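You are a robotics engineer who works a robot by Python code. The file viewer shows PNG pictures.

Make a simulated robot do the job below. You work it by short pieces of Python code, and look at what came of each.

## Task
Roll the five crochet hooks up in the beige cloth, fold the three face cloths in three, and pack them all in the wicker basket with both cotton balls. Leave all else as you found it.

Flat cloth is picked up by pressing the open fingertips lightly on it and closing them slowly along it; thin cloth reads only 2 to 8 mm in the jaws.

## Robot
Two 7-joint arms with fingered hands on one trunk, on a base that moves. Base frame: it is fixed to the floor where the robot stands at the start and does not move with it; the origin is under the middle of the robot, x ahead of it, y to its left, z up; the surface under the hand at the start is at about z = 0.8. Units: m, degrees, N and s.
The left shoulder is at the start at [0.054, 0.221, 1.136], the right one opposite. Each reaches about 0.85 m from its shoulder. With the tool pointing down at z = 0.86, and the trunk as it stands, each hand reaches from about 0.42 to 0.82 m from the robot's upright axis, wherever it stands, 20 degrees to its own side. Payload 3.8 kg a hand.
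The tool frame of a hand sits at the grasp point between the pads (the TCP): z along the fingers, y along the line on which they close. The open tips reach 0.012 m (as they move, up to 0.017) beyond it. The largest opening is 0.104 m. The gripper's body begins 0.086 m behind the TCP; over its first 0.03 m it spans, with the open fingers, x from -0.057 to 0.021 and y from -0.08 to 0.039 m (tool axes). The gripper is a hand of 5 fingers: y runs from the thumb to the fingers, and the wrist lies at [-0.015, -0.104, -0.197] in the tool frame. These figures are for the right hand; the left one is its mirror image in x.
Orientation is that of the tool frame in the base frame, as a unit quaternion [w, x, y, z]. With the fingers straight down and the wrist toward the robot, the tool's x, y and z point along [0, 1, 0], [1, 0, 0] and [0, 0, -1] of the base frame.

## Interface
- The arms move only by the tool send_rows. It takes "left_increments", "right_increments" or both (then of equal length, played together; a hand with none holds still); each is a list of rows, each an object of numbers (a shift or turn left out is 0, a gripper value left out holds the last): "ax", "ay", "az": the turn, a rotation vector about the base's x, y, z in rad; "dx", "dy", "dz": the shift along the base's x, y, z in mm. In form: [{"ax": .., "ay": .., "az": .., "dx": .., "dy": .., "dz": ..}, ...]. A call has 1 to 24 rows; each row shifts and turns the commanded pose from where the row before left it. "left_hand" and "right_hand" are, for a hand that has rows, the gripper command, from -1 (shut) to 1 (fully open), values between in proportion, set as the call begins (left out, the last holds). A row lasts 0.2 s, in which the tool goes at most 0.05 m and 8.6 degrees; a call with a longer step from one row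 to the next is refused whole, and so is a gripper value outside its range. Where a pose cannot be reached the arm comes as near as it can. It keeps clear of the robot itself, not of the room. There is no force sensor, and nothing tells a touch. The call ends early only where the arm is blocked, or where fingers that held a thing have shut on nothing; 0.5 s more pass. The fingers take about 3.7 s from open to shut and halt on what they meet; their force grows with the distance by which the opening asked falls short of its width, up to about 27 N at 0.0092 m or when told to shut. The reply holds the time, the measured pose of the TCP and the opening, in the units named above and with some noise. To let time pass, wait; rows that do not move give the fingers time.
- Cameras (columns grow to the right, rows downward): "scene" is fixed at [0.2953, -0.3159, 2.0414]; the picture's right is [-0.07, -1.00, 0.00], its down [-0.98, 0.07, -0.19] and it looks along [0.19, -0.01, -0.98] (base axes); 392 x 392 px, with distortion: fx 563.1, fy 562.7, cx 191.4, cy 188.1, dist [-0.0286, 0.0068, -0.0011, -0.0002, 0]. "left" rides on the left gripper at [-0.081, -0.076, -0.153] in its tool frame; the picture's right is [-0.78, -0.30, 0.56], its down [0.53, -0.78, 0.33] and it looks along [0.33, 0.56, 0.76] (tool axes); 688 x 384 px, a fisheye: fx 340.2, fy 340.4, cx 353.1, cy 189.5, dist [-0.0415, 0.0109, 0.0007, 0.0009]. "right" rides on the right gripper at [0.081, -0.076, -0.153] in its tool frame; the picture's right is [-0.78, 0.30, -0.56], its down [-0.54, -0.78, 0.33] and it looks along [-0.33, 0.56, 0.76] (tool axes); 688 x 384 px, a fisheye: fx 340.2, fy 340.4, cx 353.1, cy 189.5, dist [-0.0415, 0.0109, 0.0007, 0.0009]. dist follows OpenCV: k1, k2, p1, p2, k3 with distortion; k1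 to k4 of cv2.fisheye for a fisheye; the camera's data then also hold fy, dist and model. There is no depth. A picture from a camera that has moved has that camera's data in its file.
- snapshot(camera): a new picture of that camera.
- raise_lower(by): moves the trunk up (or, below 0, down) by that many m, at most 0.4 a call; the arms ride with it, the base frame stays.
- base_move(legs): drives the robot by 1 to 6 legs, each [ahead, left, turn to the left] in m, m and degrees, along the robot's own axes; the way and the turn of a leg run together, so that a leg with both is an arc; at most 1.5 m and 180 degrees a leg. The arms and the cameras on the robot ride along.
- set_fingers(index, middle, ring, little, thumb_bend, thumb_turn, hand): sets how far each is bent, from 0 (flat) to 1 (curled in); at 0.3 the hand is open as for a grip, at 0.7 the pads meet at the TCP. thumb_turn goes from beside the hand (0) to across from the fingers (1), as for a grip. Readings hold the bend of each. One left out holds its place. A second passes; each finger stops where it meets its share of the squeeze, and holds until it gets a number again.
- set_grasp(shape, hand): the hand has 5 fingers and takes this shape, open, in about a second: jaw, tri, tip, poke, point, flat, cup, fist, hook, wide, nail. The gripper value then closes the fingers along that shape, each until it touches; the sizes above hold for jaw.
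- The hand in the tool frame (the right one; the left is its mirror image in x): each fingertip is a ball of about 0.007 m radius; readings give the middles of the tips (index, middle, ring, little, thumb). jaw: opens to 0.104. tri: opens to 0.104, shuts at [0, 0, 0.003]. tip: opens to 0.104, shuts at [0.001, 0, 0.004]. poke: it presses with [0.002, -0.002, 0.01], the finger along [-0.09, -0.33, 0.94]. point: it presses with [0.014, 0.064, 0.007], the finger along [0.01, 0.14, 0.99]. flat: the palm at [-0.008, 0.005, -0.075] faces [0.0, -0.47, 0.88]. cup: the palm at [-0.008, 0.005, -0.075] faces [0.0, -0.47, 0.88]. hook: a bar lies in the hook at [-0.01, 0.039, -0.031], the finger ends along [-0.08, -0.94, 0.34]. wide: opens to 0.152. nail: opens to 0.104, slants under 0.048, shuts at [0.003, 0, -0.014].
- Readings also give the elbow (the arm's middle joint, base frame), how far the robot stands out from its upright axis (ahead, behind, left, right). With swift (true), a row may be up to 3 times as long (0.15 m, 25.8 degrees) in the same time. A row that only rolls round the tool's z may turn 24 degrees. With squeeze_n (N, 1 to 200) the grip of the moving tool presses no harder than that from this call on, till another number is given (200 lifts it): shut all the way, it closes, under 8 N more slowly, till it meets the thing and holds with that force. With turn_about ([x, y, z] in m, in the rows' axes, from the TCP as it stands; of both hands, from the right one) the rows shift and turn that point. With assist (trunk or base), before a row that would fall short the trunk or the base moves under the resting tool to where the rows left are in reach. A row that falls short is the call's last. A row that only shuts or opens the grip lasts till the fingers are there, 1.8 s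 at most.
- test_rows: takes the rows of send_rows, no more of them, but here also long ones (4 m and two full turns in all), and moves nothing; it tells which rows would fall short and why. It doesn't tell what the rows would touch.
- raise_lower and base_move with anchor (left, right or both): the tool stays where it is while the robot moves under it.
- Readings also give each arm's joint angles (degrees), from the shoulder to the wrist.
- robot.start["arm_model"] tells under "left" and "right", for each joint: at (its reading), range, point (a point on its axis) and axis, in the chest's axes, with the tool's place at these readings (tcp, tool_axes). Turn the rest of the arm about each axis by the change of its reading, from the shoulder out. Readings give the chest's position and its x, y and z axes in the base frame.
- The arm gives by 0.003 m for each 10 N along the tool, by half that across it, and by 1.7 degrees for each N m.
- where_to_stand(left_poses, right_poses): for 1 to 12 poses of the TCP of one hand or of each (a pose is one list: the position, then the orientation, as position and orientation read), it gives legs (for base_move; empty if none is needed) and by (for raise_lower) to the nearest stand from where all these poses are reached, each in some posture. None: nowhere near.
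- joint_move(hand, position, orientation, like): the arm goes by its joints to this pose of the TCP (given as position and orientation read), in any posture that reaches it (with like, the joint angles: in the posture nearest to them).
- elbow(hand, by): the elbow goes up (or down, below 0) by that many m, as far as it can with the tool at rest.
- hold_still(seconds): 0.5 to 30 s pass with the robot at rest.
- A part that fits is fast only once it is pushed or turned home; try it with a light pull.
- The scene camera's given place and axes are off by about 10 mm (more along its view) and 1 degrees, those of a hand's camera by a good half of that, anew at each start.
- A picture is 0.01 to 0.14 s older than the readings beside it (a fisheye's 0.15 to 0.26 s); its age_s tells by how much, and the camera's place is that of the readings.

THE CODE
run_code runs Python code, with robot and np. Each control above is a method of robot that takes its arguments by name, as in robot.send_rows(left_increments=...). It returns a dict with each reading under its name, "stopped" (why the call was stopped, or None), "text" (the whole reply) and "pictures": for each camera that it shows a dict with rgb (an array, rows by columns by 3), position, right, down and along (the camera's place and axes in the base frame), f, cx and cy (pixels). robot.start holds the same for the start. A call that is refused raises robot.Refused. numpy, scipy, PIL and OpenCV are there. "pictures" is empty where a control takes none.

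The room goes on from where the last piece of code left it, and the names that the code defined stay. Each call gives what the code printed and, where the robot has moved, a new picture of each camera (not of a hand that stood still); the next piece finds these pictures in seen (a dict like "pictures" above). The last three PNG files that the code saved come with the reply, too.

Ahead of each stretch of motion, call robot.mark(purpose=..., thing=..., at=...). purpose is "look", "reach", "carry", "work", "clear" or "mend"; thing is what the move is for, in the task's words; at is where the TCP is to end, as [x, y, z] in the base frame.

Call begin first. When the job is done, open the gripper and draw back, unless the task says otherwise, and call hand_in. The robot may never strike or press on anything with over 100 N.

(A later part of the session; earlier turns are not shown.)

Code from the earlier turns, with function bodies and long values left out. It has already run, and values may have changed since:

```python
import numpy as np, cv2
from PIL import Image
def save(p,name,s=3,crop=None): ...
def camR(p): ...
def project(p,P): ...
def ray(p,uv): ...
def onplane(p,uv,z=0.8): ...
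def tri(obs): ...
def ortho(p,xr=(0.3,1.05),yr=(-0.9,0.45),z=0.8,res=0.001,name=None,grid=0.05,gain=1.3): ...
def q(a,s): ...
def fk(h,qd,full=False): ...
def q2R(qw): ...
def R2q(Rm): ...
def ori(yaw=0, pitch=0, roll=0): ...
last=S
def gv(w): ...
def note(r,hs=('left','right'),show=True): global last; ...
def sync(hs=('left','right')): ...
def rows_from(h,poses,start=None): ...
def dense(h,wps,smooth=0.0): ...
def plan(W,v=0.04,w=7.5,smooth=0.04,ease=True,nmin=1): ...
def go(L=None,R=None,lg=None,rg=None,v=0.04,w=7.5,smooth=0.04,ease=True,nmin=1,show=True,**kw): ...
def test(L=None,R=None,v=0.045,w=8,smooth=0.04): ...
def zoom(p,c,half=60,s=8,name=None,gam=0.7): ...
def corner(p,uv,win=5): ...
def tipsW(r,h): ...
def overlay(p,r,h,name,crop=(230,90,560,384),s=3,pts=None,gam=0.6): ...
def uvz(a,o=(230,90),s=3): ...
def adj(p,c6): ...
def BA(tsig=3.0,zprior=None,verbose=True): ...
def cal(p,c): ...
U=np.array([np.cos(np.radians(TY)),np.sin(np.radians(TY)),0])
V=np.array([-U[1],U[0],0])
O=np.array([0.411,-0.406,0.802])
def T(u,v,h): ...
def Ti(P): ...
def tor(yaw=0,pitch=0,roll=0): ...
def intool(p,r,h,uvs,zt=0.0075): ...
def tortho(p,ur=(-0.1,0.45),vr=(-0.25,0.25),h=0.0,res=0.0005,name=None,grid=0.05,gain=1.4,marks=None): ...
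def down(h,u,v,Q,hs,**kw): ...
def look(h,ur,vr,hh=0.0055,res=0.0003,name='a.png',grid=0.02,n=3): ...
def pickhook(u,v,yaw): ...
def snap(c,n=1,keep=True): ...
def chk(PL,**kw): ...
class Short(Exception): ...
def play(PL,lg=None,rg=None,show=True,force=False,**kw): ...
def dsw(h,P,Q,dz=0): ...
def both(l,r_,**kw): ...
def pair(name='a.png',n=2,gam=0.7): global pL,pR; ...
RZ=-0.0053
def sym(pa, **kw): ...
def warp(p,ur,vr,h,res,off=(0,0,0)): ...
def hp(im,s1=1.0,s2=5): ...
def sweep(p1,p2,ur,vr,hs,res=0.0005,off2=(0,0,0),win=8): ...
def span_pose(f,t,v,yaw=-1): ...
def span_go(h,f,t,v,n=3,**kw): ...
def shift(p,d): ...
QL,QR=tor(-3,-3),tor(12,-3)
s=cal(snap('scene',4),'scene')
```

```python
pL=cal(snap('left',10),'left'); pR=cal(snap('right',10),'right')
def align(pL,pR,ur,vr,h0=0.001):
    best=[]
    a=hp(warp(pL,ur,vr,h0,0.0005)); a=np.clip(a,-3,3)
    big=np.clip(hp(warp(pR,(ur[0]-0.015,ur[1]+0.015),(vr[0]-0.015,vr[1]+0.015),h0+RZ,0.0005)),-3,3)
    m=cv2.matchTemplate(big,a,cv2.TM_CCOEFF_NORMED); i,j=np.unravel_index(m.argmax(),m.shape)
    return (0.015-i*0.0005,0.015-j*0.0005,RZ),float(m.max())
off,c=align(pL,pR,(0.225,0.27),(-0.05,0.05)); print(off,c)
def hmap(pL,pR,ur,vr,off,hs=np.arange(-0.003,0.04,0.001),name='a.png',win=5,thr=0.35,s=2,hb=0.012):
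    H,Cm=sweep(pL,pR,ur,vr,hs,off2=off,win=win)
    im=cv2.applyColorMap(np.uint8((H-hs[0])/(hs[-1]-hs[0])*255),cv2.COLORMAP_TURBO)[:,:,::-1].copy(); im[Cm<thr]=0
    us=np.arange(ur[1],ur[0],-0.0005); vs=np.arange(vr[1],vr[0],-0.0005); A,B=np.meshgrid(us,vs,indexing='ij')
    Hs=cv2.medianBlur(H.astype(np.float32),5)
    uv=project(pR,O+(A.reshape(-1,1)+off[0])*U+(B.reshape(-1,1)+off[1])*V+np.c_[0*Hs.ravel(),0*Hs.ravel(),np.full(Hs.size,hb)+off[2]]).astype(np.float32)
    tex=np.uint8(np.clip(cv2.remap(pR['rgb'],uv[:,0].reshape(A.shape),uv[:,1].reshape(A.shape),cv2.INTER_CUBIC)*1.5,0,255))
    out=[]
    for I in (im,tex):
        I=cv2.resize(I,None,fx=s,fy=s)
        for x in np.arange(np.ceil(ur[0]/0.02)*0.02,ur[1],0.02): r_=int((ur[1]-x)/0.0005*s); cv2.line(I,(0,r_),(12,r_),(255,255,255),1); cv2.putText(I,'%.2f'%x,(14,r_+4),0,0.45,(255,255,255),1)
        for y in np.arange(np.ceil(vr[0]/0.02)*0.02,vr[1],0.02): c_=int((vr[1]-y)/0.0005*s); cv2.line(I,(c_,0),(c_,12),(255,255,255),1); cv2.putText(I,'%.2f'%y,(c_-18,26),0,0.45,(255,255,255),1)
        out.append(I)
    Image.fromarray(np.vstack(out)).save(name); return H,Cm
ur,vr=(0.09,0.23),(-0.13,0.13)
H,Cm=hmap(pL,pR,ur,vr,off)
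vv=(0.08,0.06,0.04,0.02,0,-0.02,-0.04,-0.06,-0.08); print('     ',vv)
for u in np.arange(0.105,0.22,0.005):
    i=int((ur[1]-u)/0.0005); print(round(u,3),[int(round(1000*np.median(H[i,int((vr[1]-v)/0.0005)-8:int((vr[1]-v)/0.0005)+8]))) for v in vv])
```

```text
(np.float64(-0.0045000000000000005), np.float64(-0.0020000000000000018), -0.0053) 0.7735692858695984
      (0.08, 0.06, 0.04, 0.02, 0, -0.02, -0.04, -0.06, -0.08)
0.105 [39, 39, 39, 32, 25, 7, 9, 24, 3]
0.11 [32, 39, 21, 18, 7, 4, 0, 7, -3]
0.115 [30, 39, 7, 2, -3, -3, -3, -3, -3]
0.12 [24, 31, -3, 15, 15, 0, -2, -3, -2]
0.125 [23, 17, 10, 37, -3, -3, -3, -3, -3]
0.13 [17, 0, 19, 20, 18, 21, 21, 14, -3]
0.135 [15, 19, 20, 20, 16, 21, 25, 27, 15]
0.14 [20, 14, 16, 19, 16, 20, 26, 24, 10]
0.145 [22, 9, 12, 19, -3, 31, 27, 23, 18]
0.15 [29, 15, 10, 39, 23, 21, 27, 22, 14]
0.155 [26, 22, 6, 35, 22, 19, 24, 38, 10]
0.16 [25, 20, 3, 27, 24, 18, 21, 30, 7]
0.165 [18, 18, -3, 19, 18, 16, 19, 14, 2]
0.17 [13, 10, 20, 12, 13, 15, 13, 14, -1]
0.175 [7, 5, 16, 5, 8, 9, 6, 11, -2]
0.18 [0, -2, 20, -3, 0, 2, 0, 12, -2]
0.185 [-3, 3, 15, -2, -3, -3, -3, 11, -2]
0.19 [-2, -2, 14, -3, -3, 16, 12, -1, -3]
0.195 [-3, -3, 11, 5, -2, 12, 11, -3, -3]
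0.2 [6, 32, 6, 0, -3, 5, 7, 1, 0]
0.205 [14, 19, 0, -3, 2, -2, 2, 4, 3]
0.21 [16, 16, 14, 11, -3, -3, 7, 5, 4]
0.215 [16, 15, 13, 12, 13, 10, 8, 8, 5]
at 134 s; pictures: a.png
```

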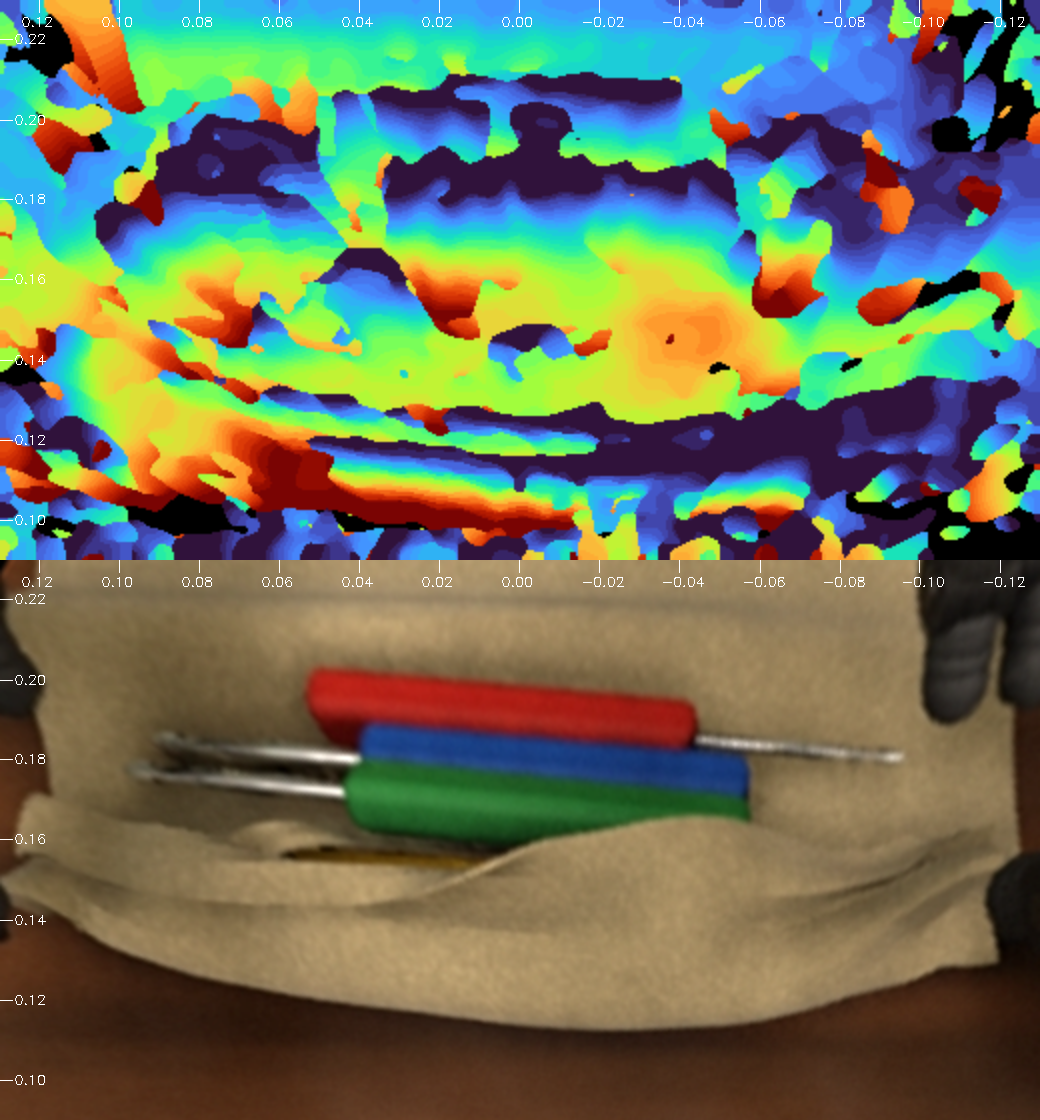

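```python
robot.mark(purpose='mend',thing='rumpled flap of the beige cloth',at=list(T(0.150,-0.02,0.033)))
QL,QR=tor(-1,-3),tor(60,-3)
WL=[(T(0.152,0.10,0.06),tor(-3,-3)),(T(0.152,0.0,0.062),QL),(T(0.152,-0.02,0.045),QL)]
WR=[(T(0.24,-0.105,0.05),tor(40,-3)),(T(0.298,-0.075,0.035),QR),(T(0.30,-0.072,0.014),QR)]
r=go(L=WL,R=WR,lg=gv(0.004),v=0.03)
r=both([((0.151,-0.02,h),QL) for h in (0.038,0.033)],[((0.30,-0.072,h),QR) for h in (0.009,0.0055)])
pair()
```

```text
left t 136.9 p [ 0.5592 -0.4462  0.8472] err mm [ 0.3 -0.   0.2] rot [0.3 0.3 0.1] w 0.0032 q [68.2, 19.4, -73.8, 100.2, 24.5, -87.2, 71.2]
right t 136.9 p [ 0.6985 -0.5184  0.8161] err mm [-0.1 -0.9  0.1] rot [-0.1  0.1 -0.4] w 0.0308 q [68.7, 13.7, -42.7, 45.5, 71.0, -64.4, -48.0]
left t 137.8 p [ 0.5577 -0.4458  0.835 ] err mm [-0.3  0.3 -0. ] rot [0.3 0.3 0.1] w 0.0032 q [67.1, 19.5, -74.5, 99.8, 23.3, -86.2, 71.7]
right t 137.8 p [ 0.6993 -0.5179  0.8083] err mm [ 0.7 -0.4  0.8] rot [-0.1  0.1 -0.4] w 0.0308 q [68.5, 13.1, -42.6, 44.0, 71.0, -63.6, -49.1]
at 138 s; pictures: scene, right, left, a.png
```

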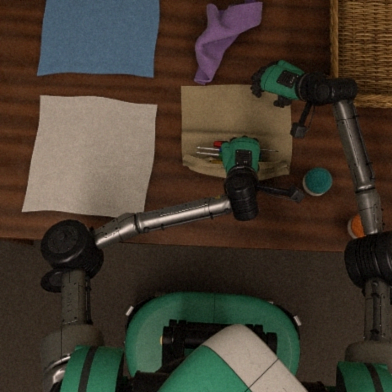

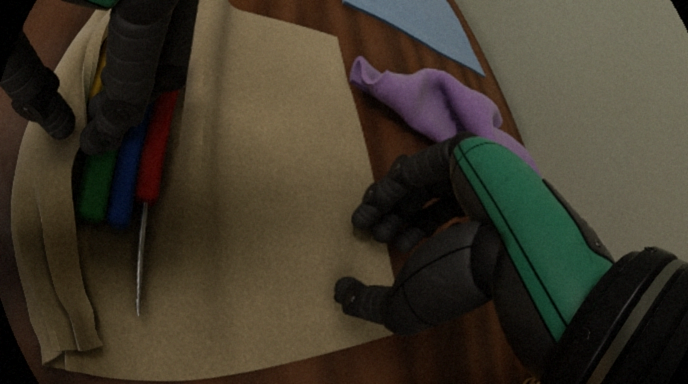

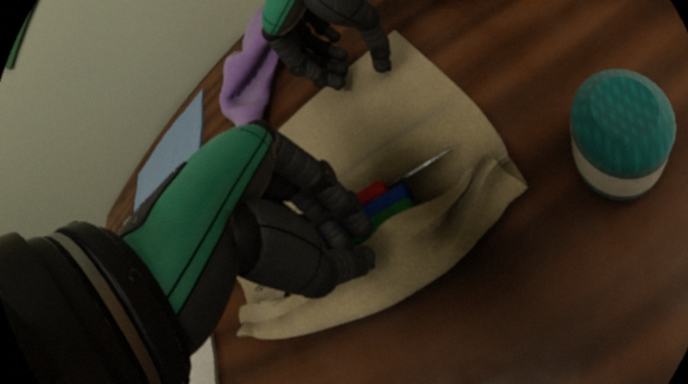

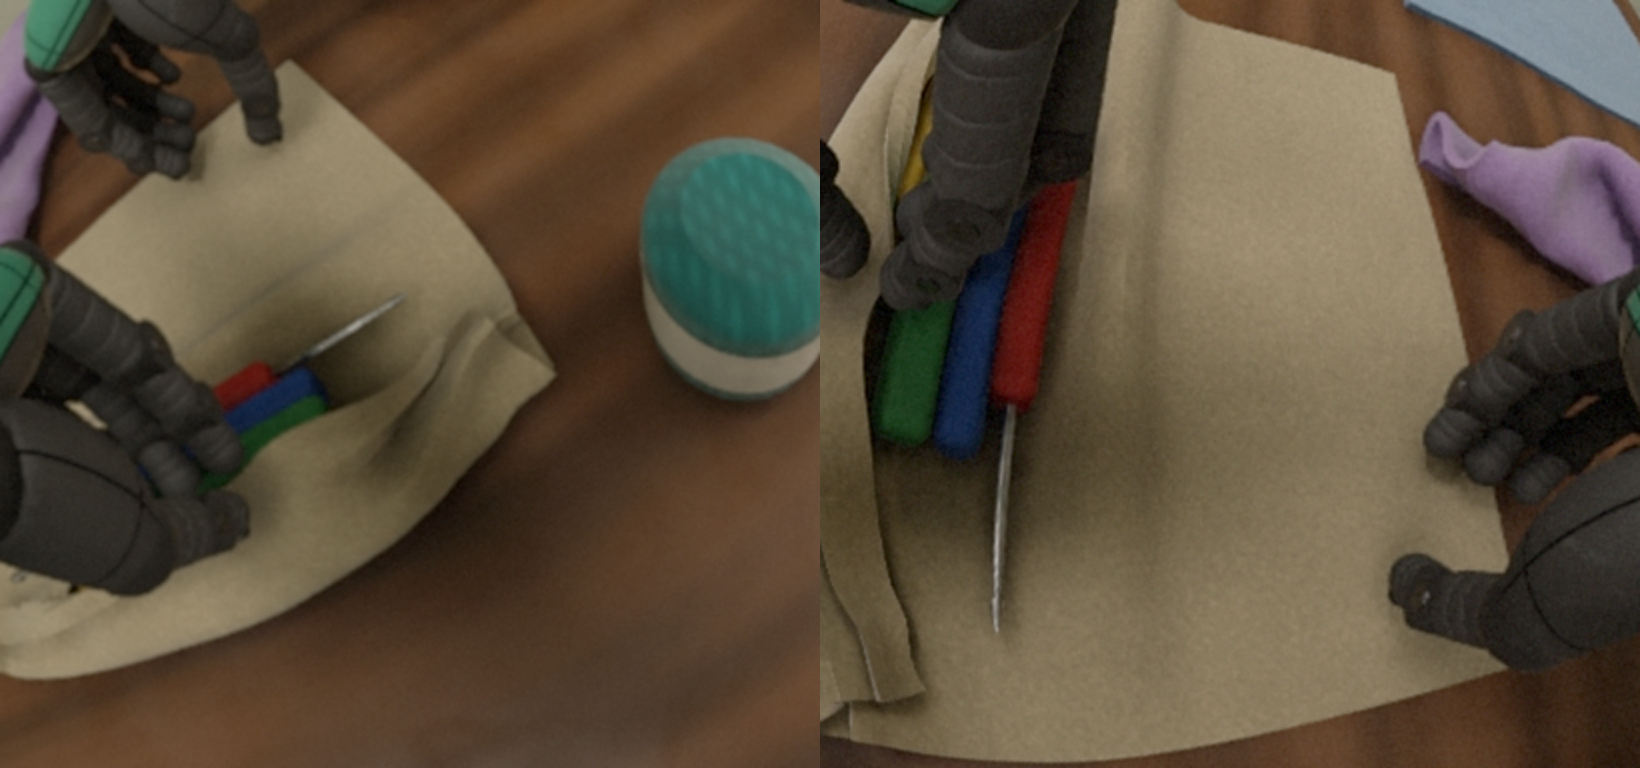

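```python
r=play({'right':[(T(0.30,-0.072,0.0048),QR)]*4,'left':[(T(u,-0.02,h),QL) for u,h in [(0.147,0.031),(0.140,0.0305),(0.132,0.0305),(0.124,0.030)]]})
pair()
```

```text
right t 139.1 p [ 0.6983 -0.5177  0.8073] err mm [-0.3 -0.2  0.5] rot [-0.1  0.1 -0.4] w 0.0308 q [68.2, 13.2, -42.6, 44.3, 71.0, -63.6, -49.0]
left t 139.1 p [ 0.5314 -0.4417  0.8325] err mm [0.2 0.7 0.5] rot [0.3 0.1 0.1] w 0.0032 q [65.2, 20.9, -75.2, 105.2, 21.5, -89.1, 74.1]
at 139 s; pictures: scene, left, a.png
```

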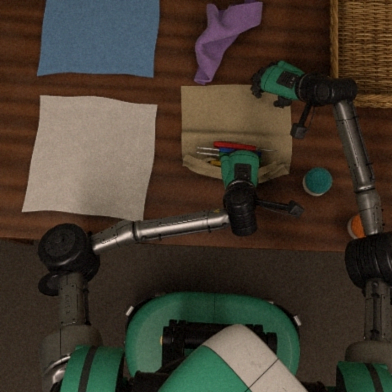

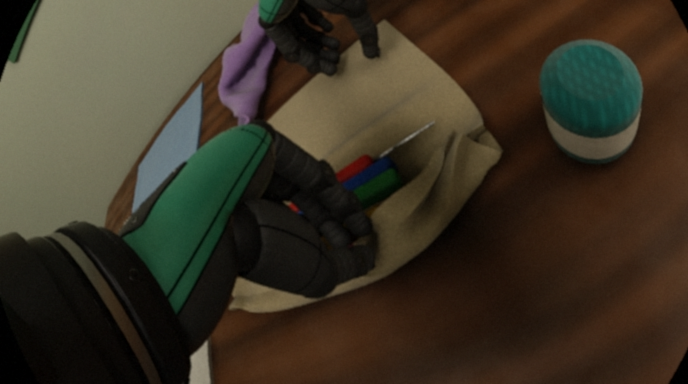

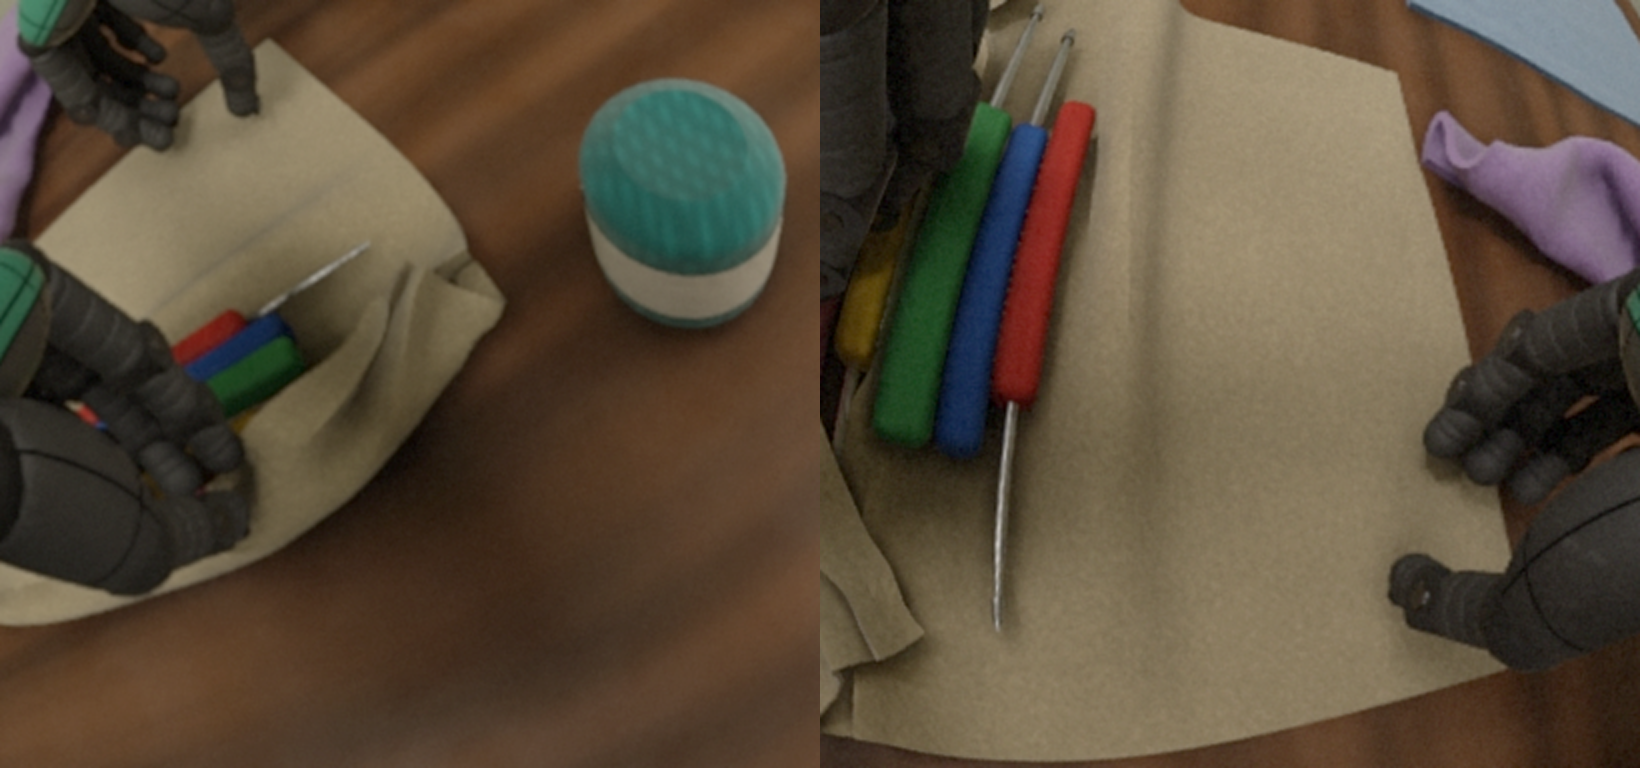

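```python
r=play({'right':[(T(0.30,-0.072,0.003),QR)]*5,'left':[(T(u,-0.02,h),QL) for u,h in [(0.116,0.0298),(0.107,0.029),(0.099,0.026),(0.094,0.020),(0.092,0.0155)]]})
pair()
```

```text
right t 140.5 p [ 0.6985 -0.5179  0.8055] err mm [-0.1 -0.4  0.5] rot [-0.2  0.1 -0.3] w 0.0308 q [68.2, 13.0, -42.6, 43.8, 71.0, -63.4, -49.4]
left t 140.5 p [ 0.499  -0.4381  0.8173] err mm [-0.5  0.  -0.2] rot [0.4 0.2 0. ] w 0.0032 q [63.0, 22.1, -78.0, 110.1, 18.9, -91.1, 77.9]
at 141 s; pictures: scene, left, a.png
```

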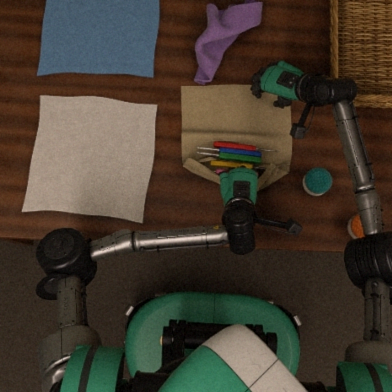

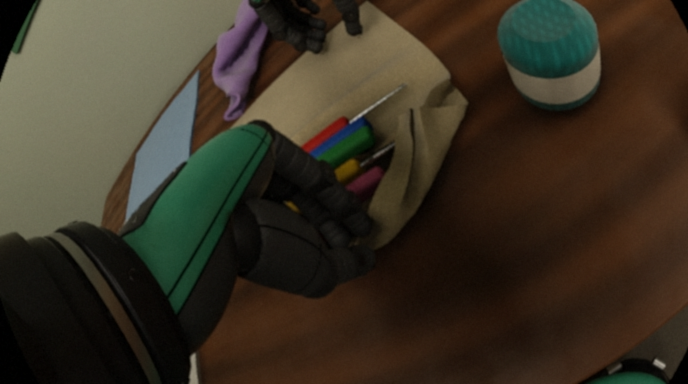

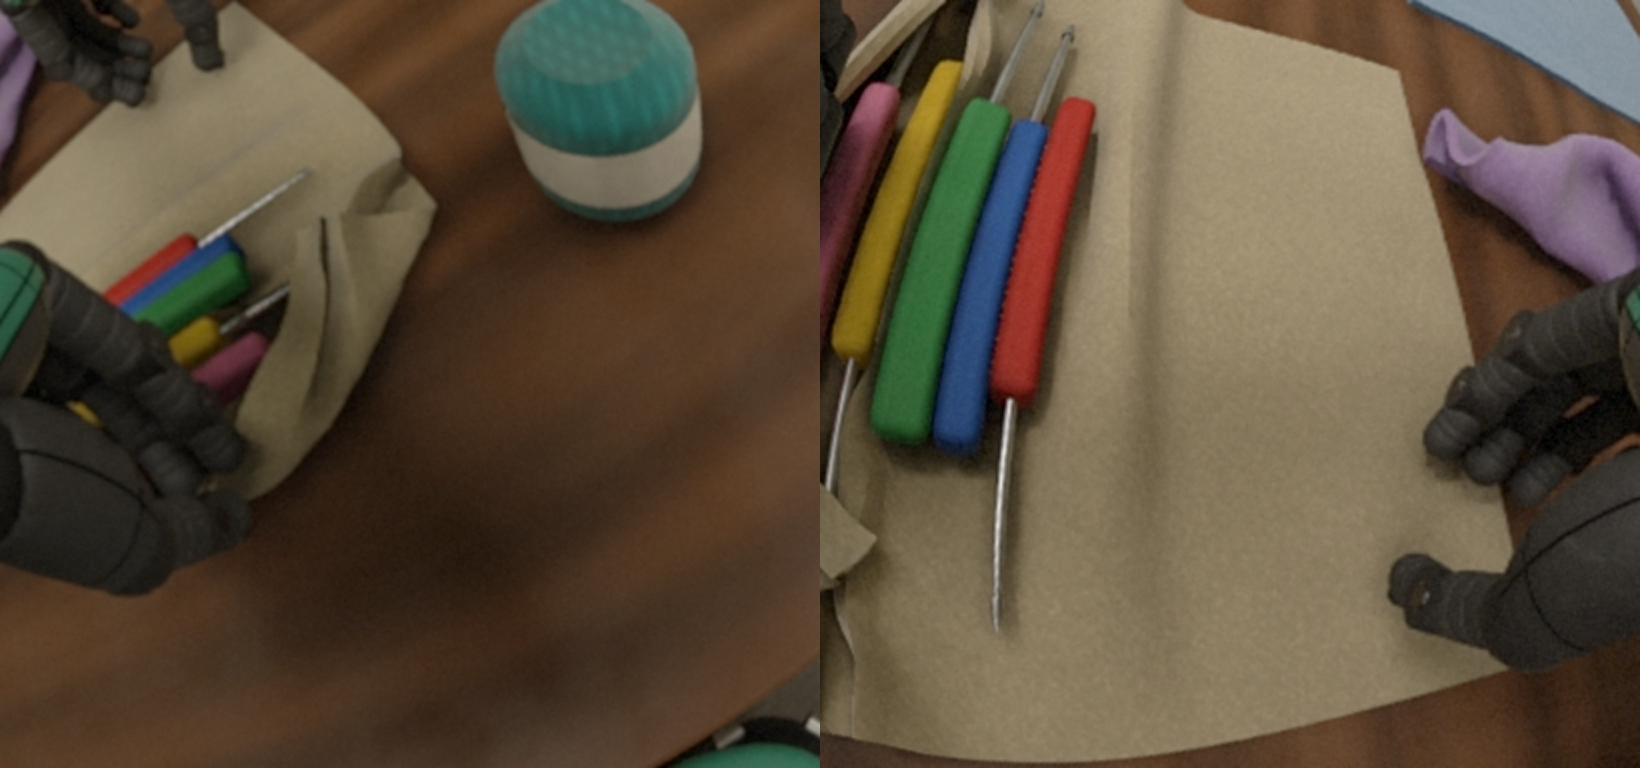

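```python
r=play({'right':[(T(0.30,-0.072,0.0003),QR)]*2,'left':[(T(0.091,-0.02,0.0125),QL),(T(0.090,-0.02,0.011),QL)]})
```

```text
right t 141.1 p [ 0.6986 -0.5182  0.8046] err mm [-0.  -0.7  2.3] rot [-0.2  0.1 -0.3] w 0.0311 q [68.3, 12.8, -42.6, 43.3, 71.0, -63.3, -49.7]
left t 141.1 p [ 0.4979 -0.4382  0.814 ] err mm [ 0.4 -0.3  1. ] rot [0.5 0.1 0.1] w 0.0032 q [62.6, 22.1, -78.3, 109.9, 18.3, -90.7, 78.1]
at 141 s; pictures: scene, left
```

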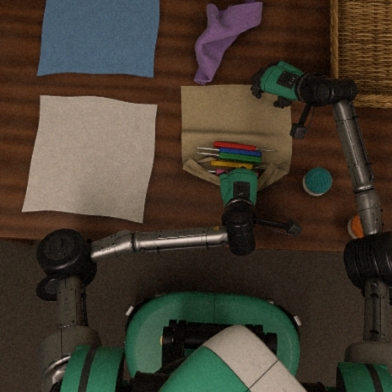

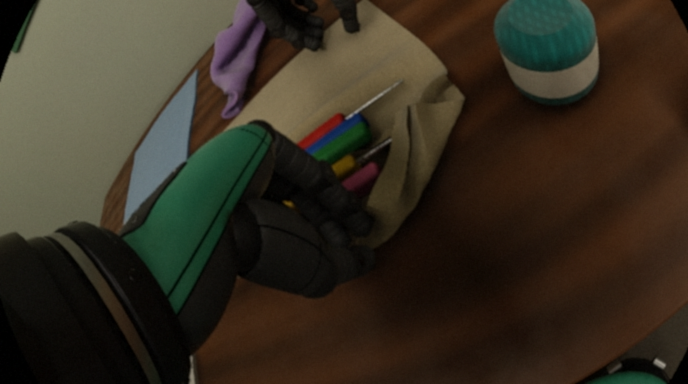

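```python
QL=tor(-1,0.5)
r=play({'left':[(T(u,-0.02,0.011),QL) for u in (0.084,0.074,0.063,0.052,0.043)]})
pair(); s=cal(snap('scene',4),'scene'); tortho(s,name='b.png',ur=(-0.05,0.38),vr=(-0.2,0.2),h=0.005,res=0.0005,grid=0.02)
```

```text
left t 142.6 p [ 0.451  -0.4312  0.8134] err mm [0.1 0.4 0.4] rot [ 0.  -0.1  0.1] w 0.0032 q [60.8, 23.2, -79.1, 116.9, 19.7, -96.1, 81.1]
at 143 s; pictures: scene, left, a.png, b.png
```

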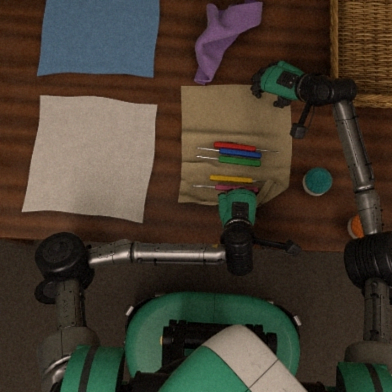

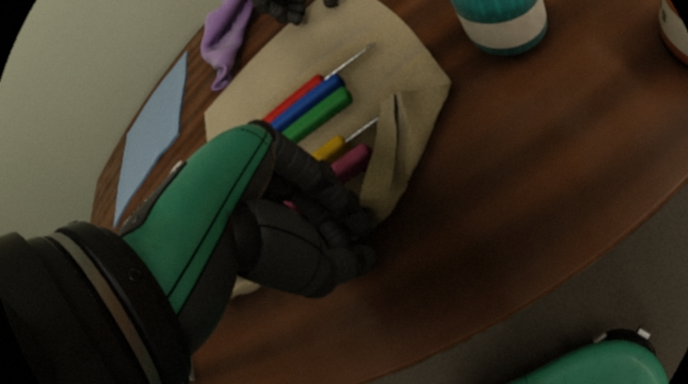

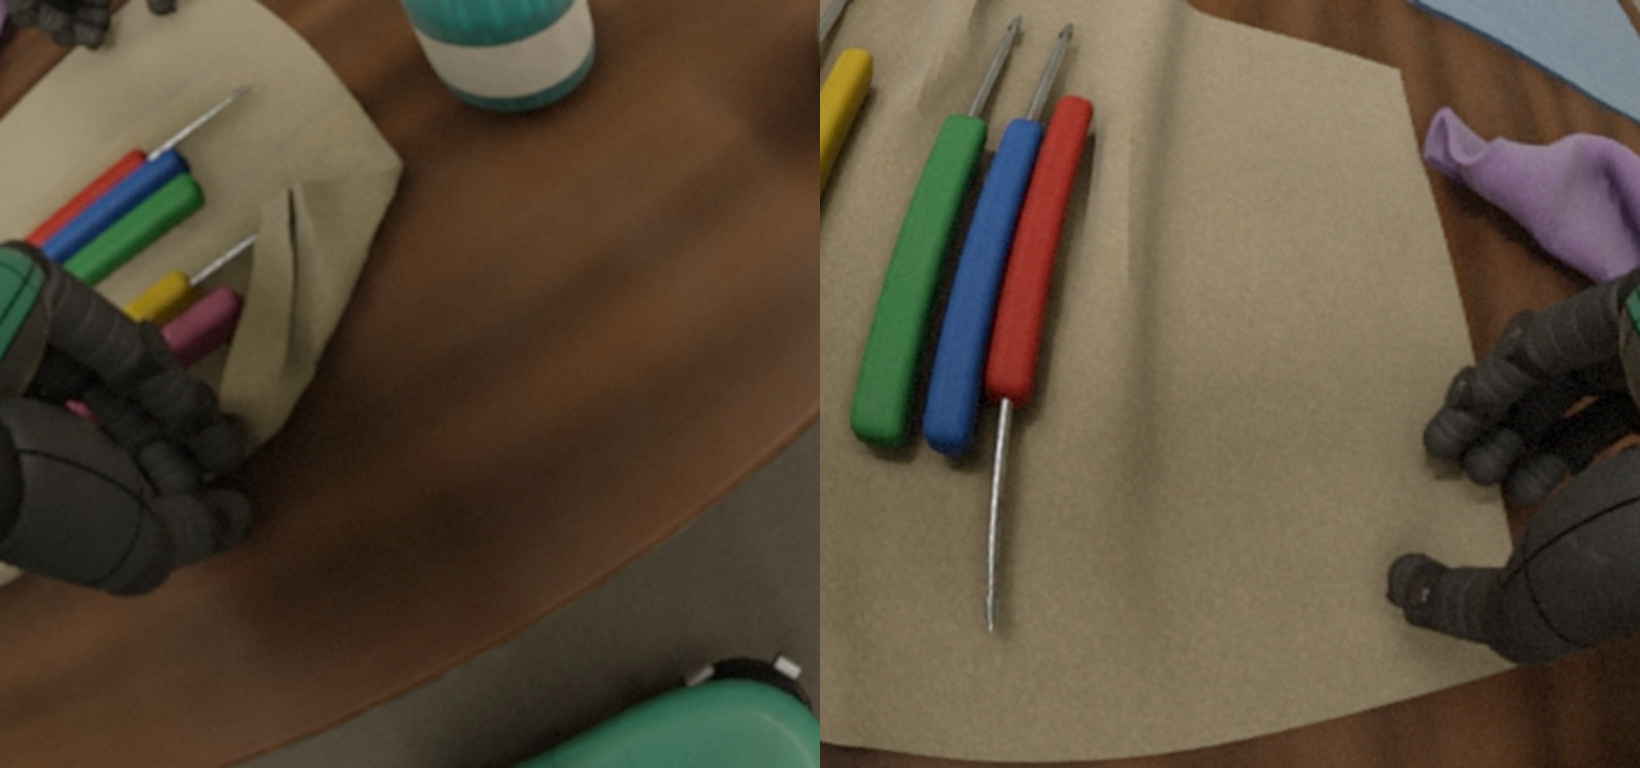

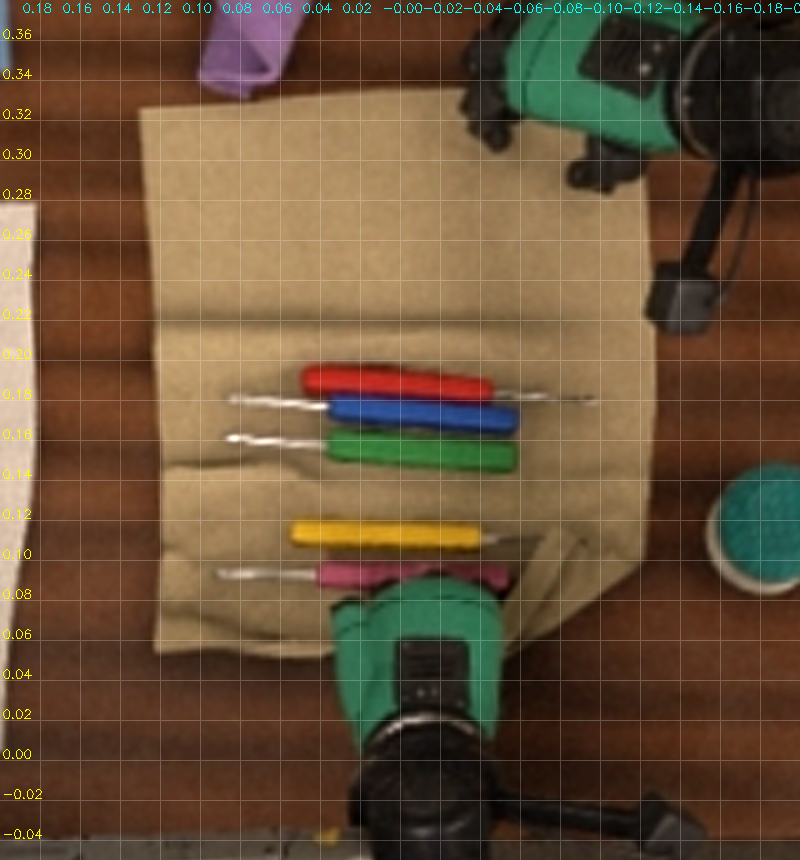

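```python
r=play({'left':[(T(u,-0.02,0.0098),QL) for u in (0.036,0.026,0.016,0.007,0.000)]})
pair(); s=cal(snap('scene',4),'scene'); tortho(s,name='b.png',ur=(-0.05,0.38),vr=(-0.2,0.2),h=0.005,res=0.0005,grid=0.02)
```

```text
left t 144.0 p [ 0.4078 -0.4257  0.8124] err mm [-0.5  0.1  0.6] rot [ 0.  -0.1  0.1] w 0.0035 q [58.1, 23.3, -81.4, 123.4, 16.4, -101.2, 84.5]
at 144 s; pictures: scene, left, a.png, b.png
```

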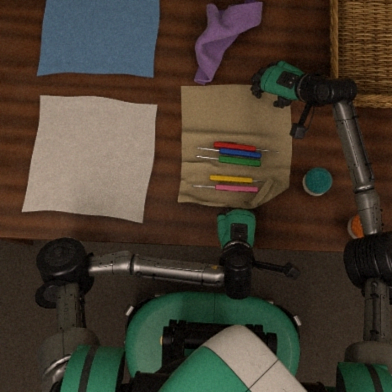

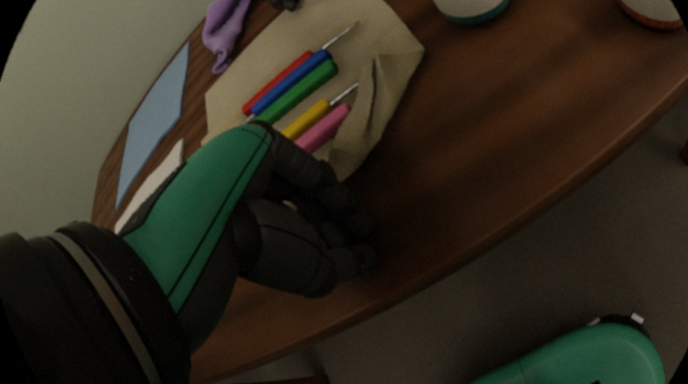

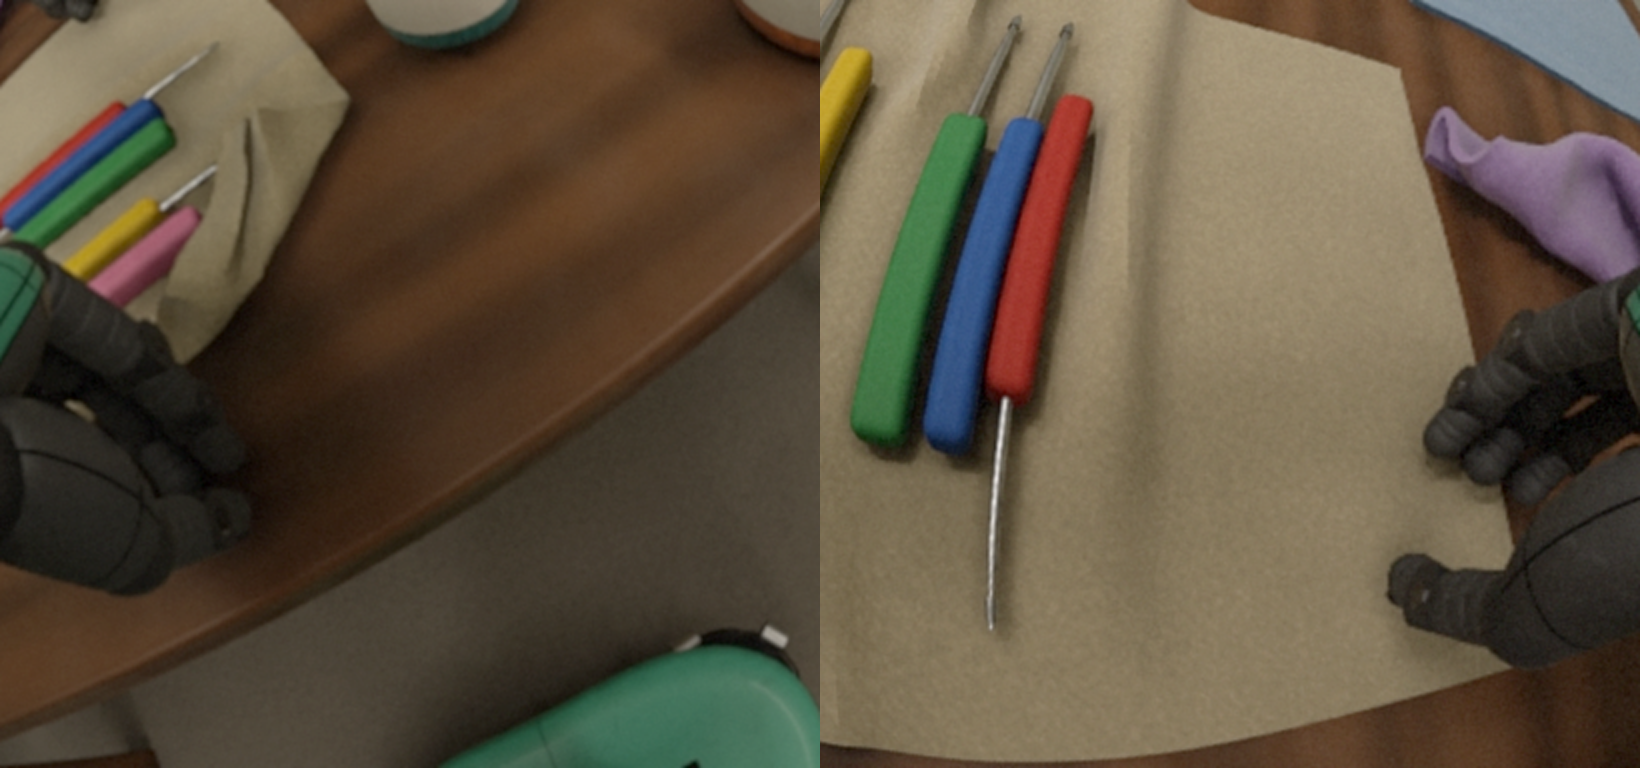

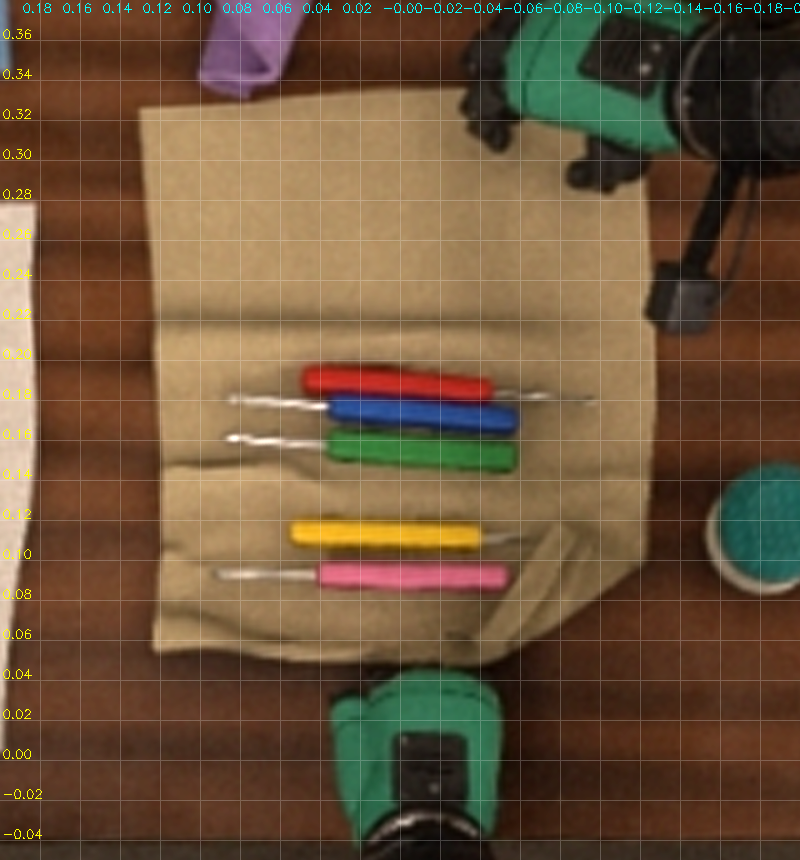

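```python
robot.mark(purpose='mend',thing='turned-in corner of the beige cloth',at=list(T(0.135,-0.108,0.013)))
QL=tor(0,-3,12)
print(np.round((QL@np.array([[0.027,0,0],[-0.006,0,0]]).T).T,4))
r=go(L=[(T(0.005,-0.025,0.035),tor(-1,0)),(T(0.10,-0.09,0.05),tor(0,-3,8)),(T(0.135,-0.108,0.035),QL)],v=0.03)
pL=look('left',(0.02,0.2),(-0.17,0.05),0.004,name='a.png',res=0.00025); pair('b.png')
```

```text
[[ 0.0032  0.0262  0.0056]
 [-0.0007 -0.0058 -0.0012]]
left t 146.0 p [ 0.5304 -0.5313  0.8371] err mm [ 0.1 -0.2  0.1] rot [0.1 0.  0.1] w 0.0035 q [74.7, -3.7, -83.4, 79.0, 23.5, -95.9, 73.7]
at 146 s; pictures: scene, left, a.png, b.png
```

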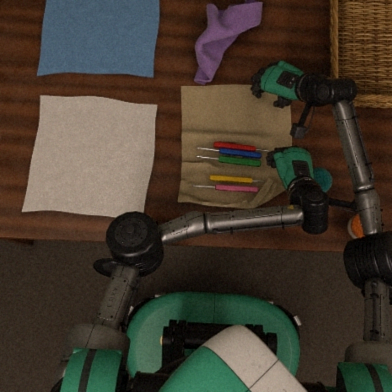

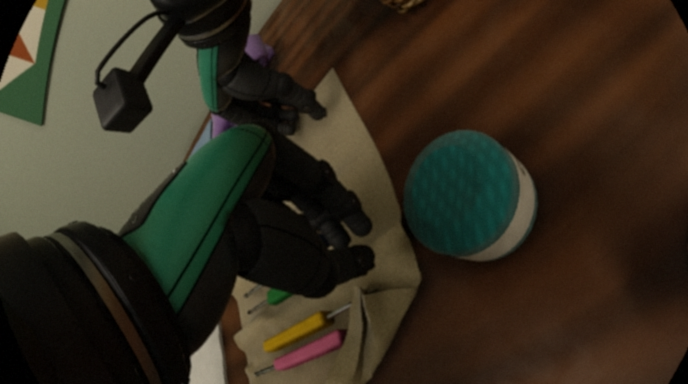

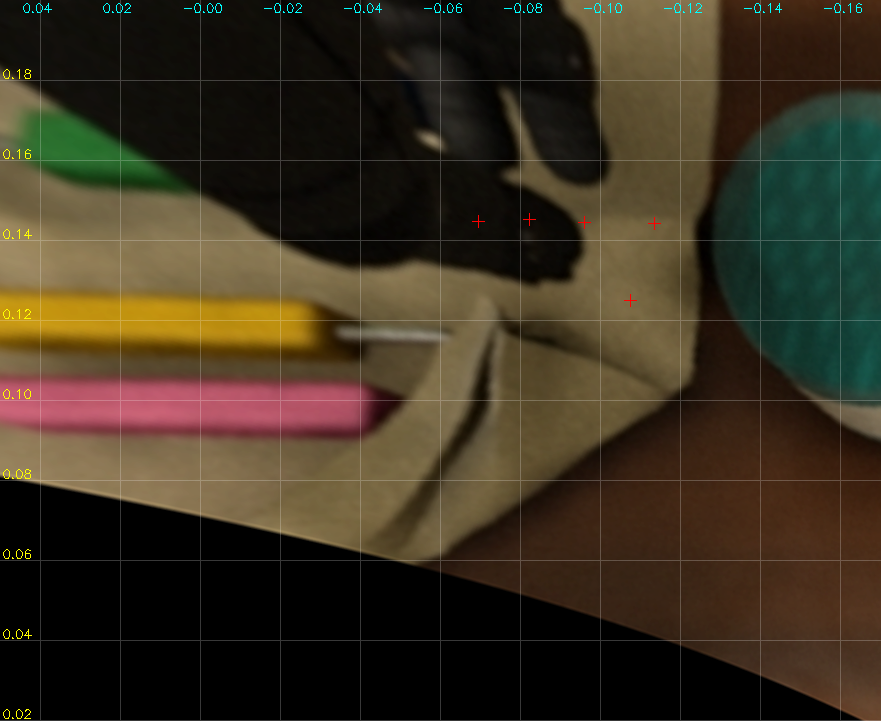

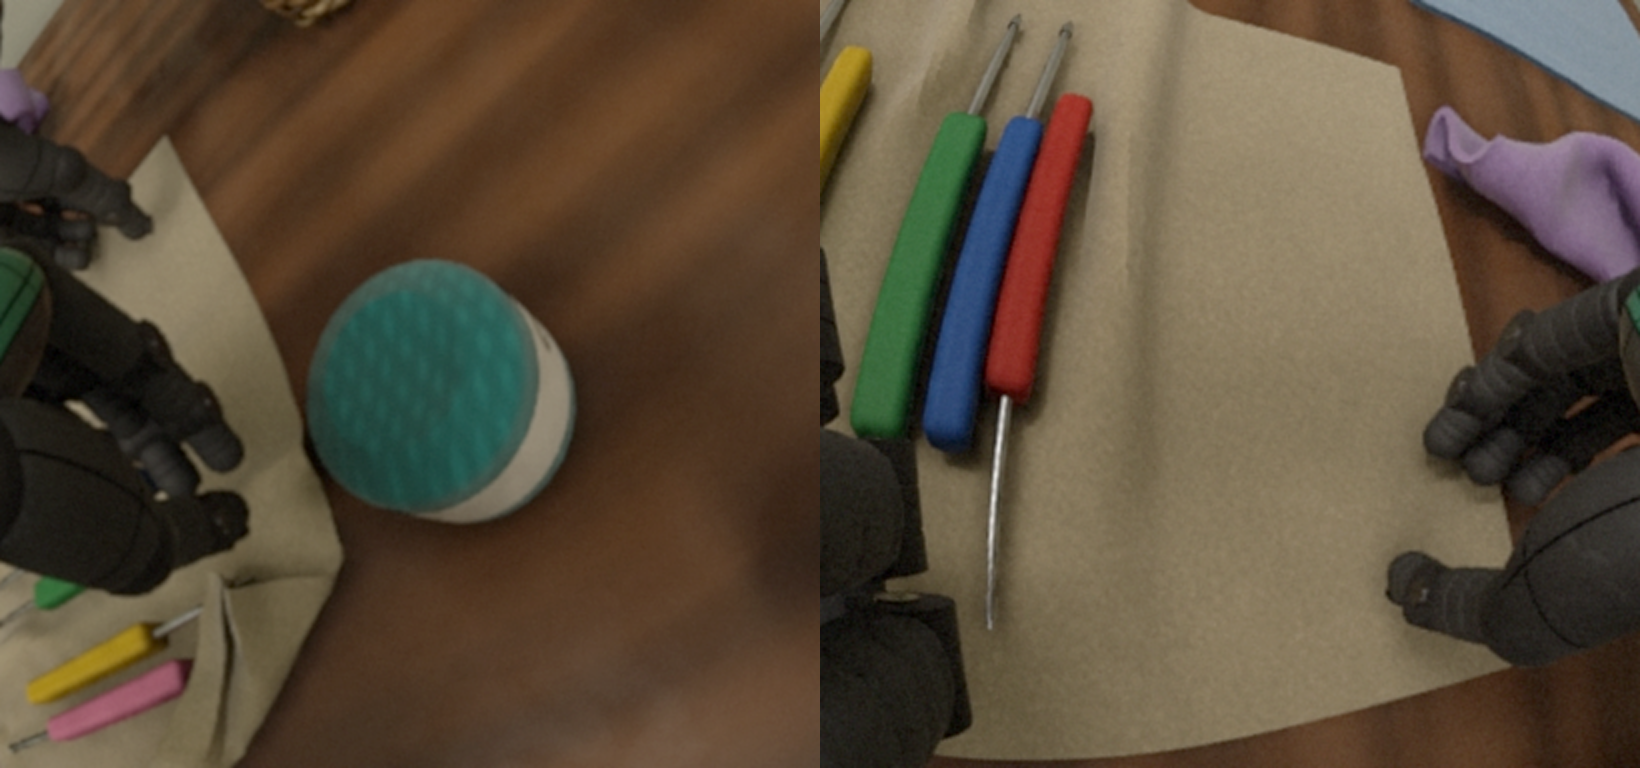

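```python
pa=[(0.142,-0.090,0.030),(0.143,-0.078,0.0225),(0.131,-0.083,0.0215),(0.118,-0.091,0.021),(0.106,-0.099,0.020),(0.095,-0.106,0.017),(0.085,-0.112,0.0135)]
r=play({'left':[(T(*p),QL) for p in pa]})
pL=look('left',(0.0,0.18),(-0.17,0.05),0.004,name='a.png',res=0.00025); pair('b.png')
```

```text
left t 148.3 p [ 0.4801 -0.5285  0.8158] err mm [-0.1 -0.1  0.3] rot [0.3 0.2 0.2] w 0.0035 q [73.2, -2.9, -88.6, 86.4, 23.7, -99.9, 81.2]
at 148 s; pictures: scene, left, a.png, b.png
```

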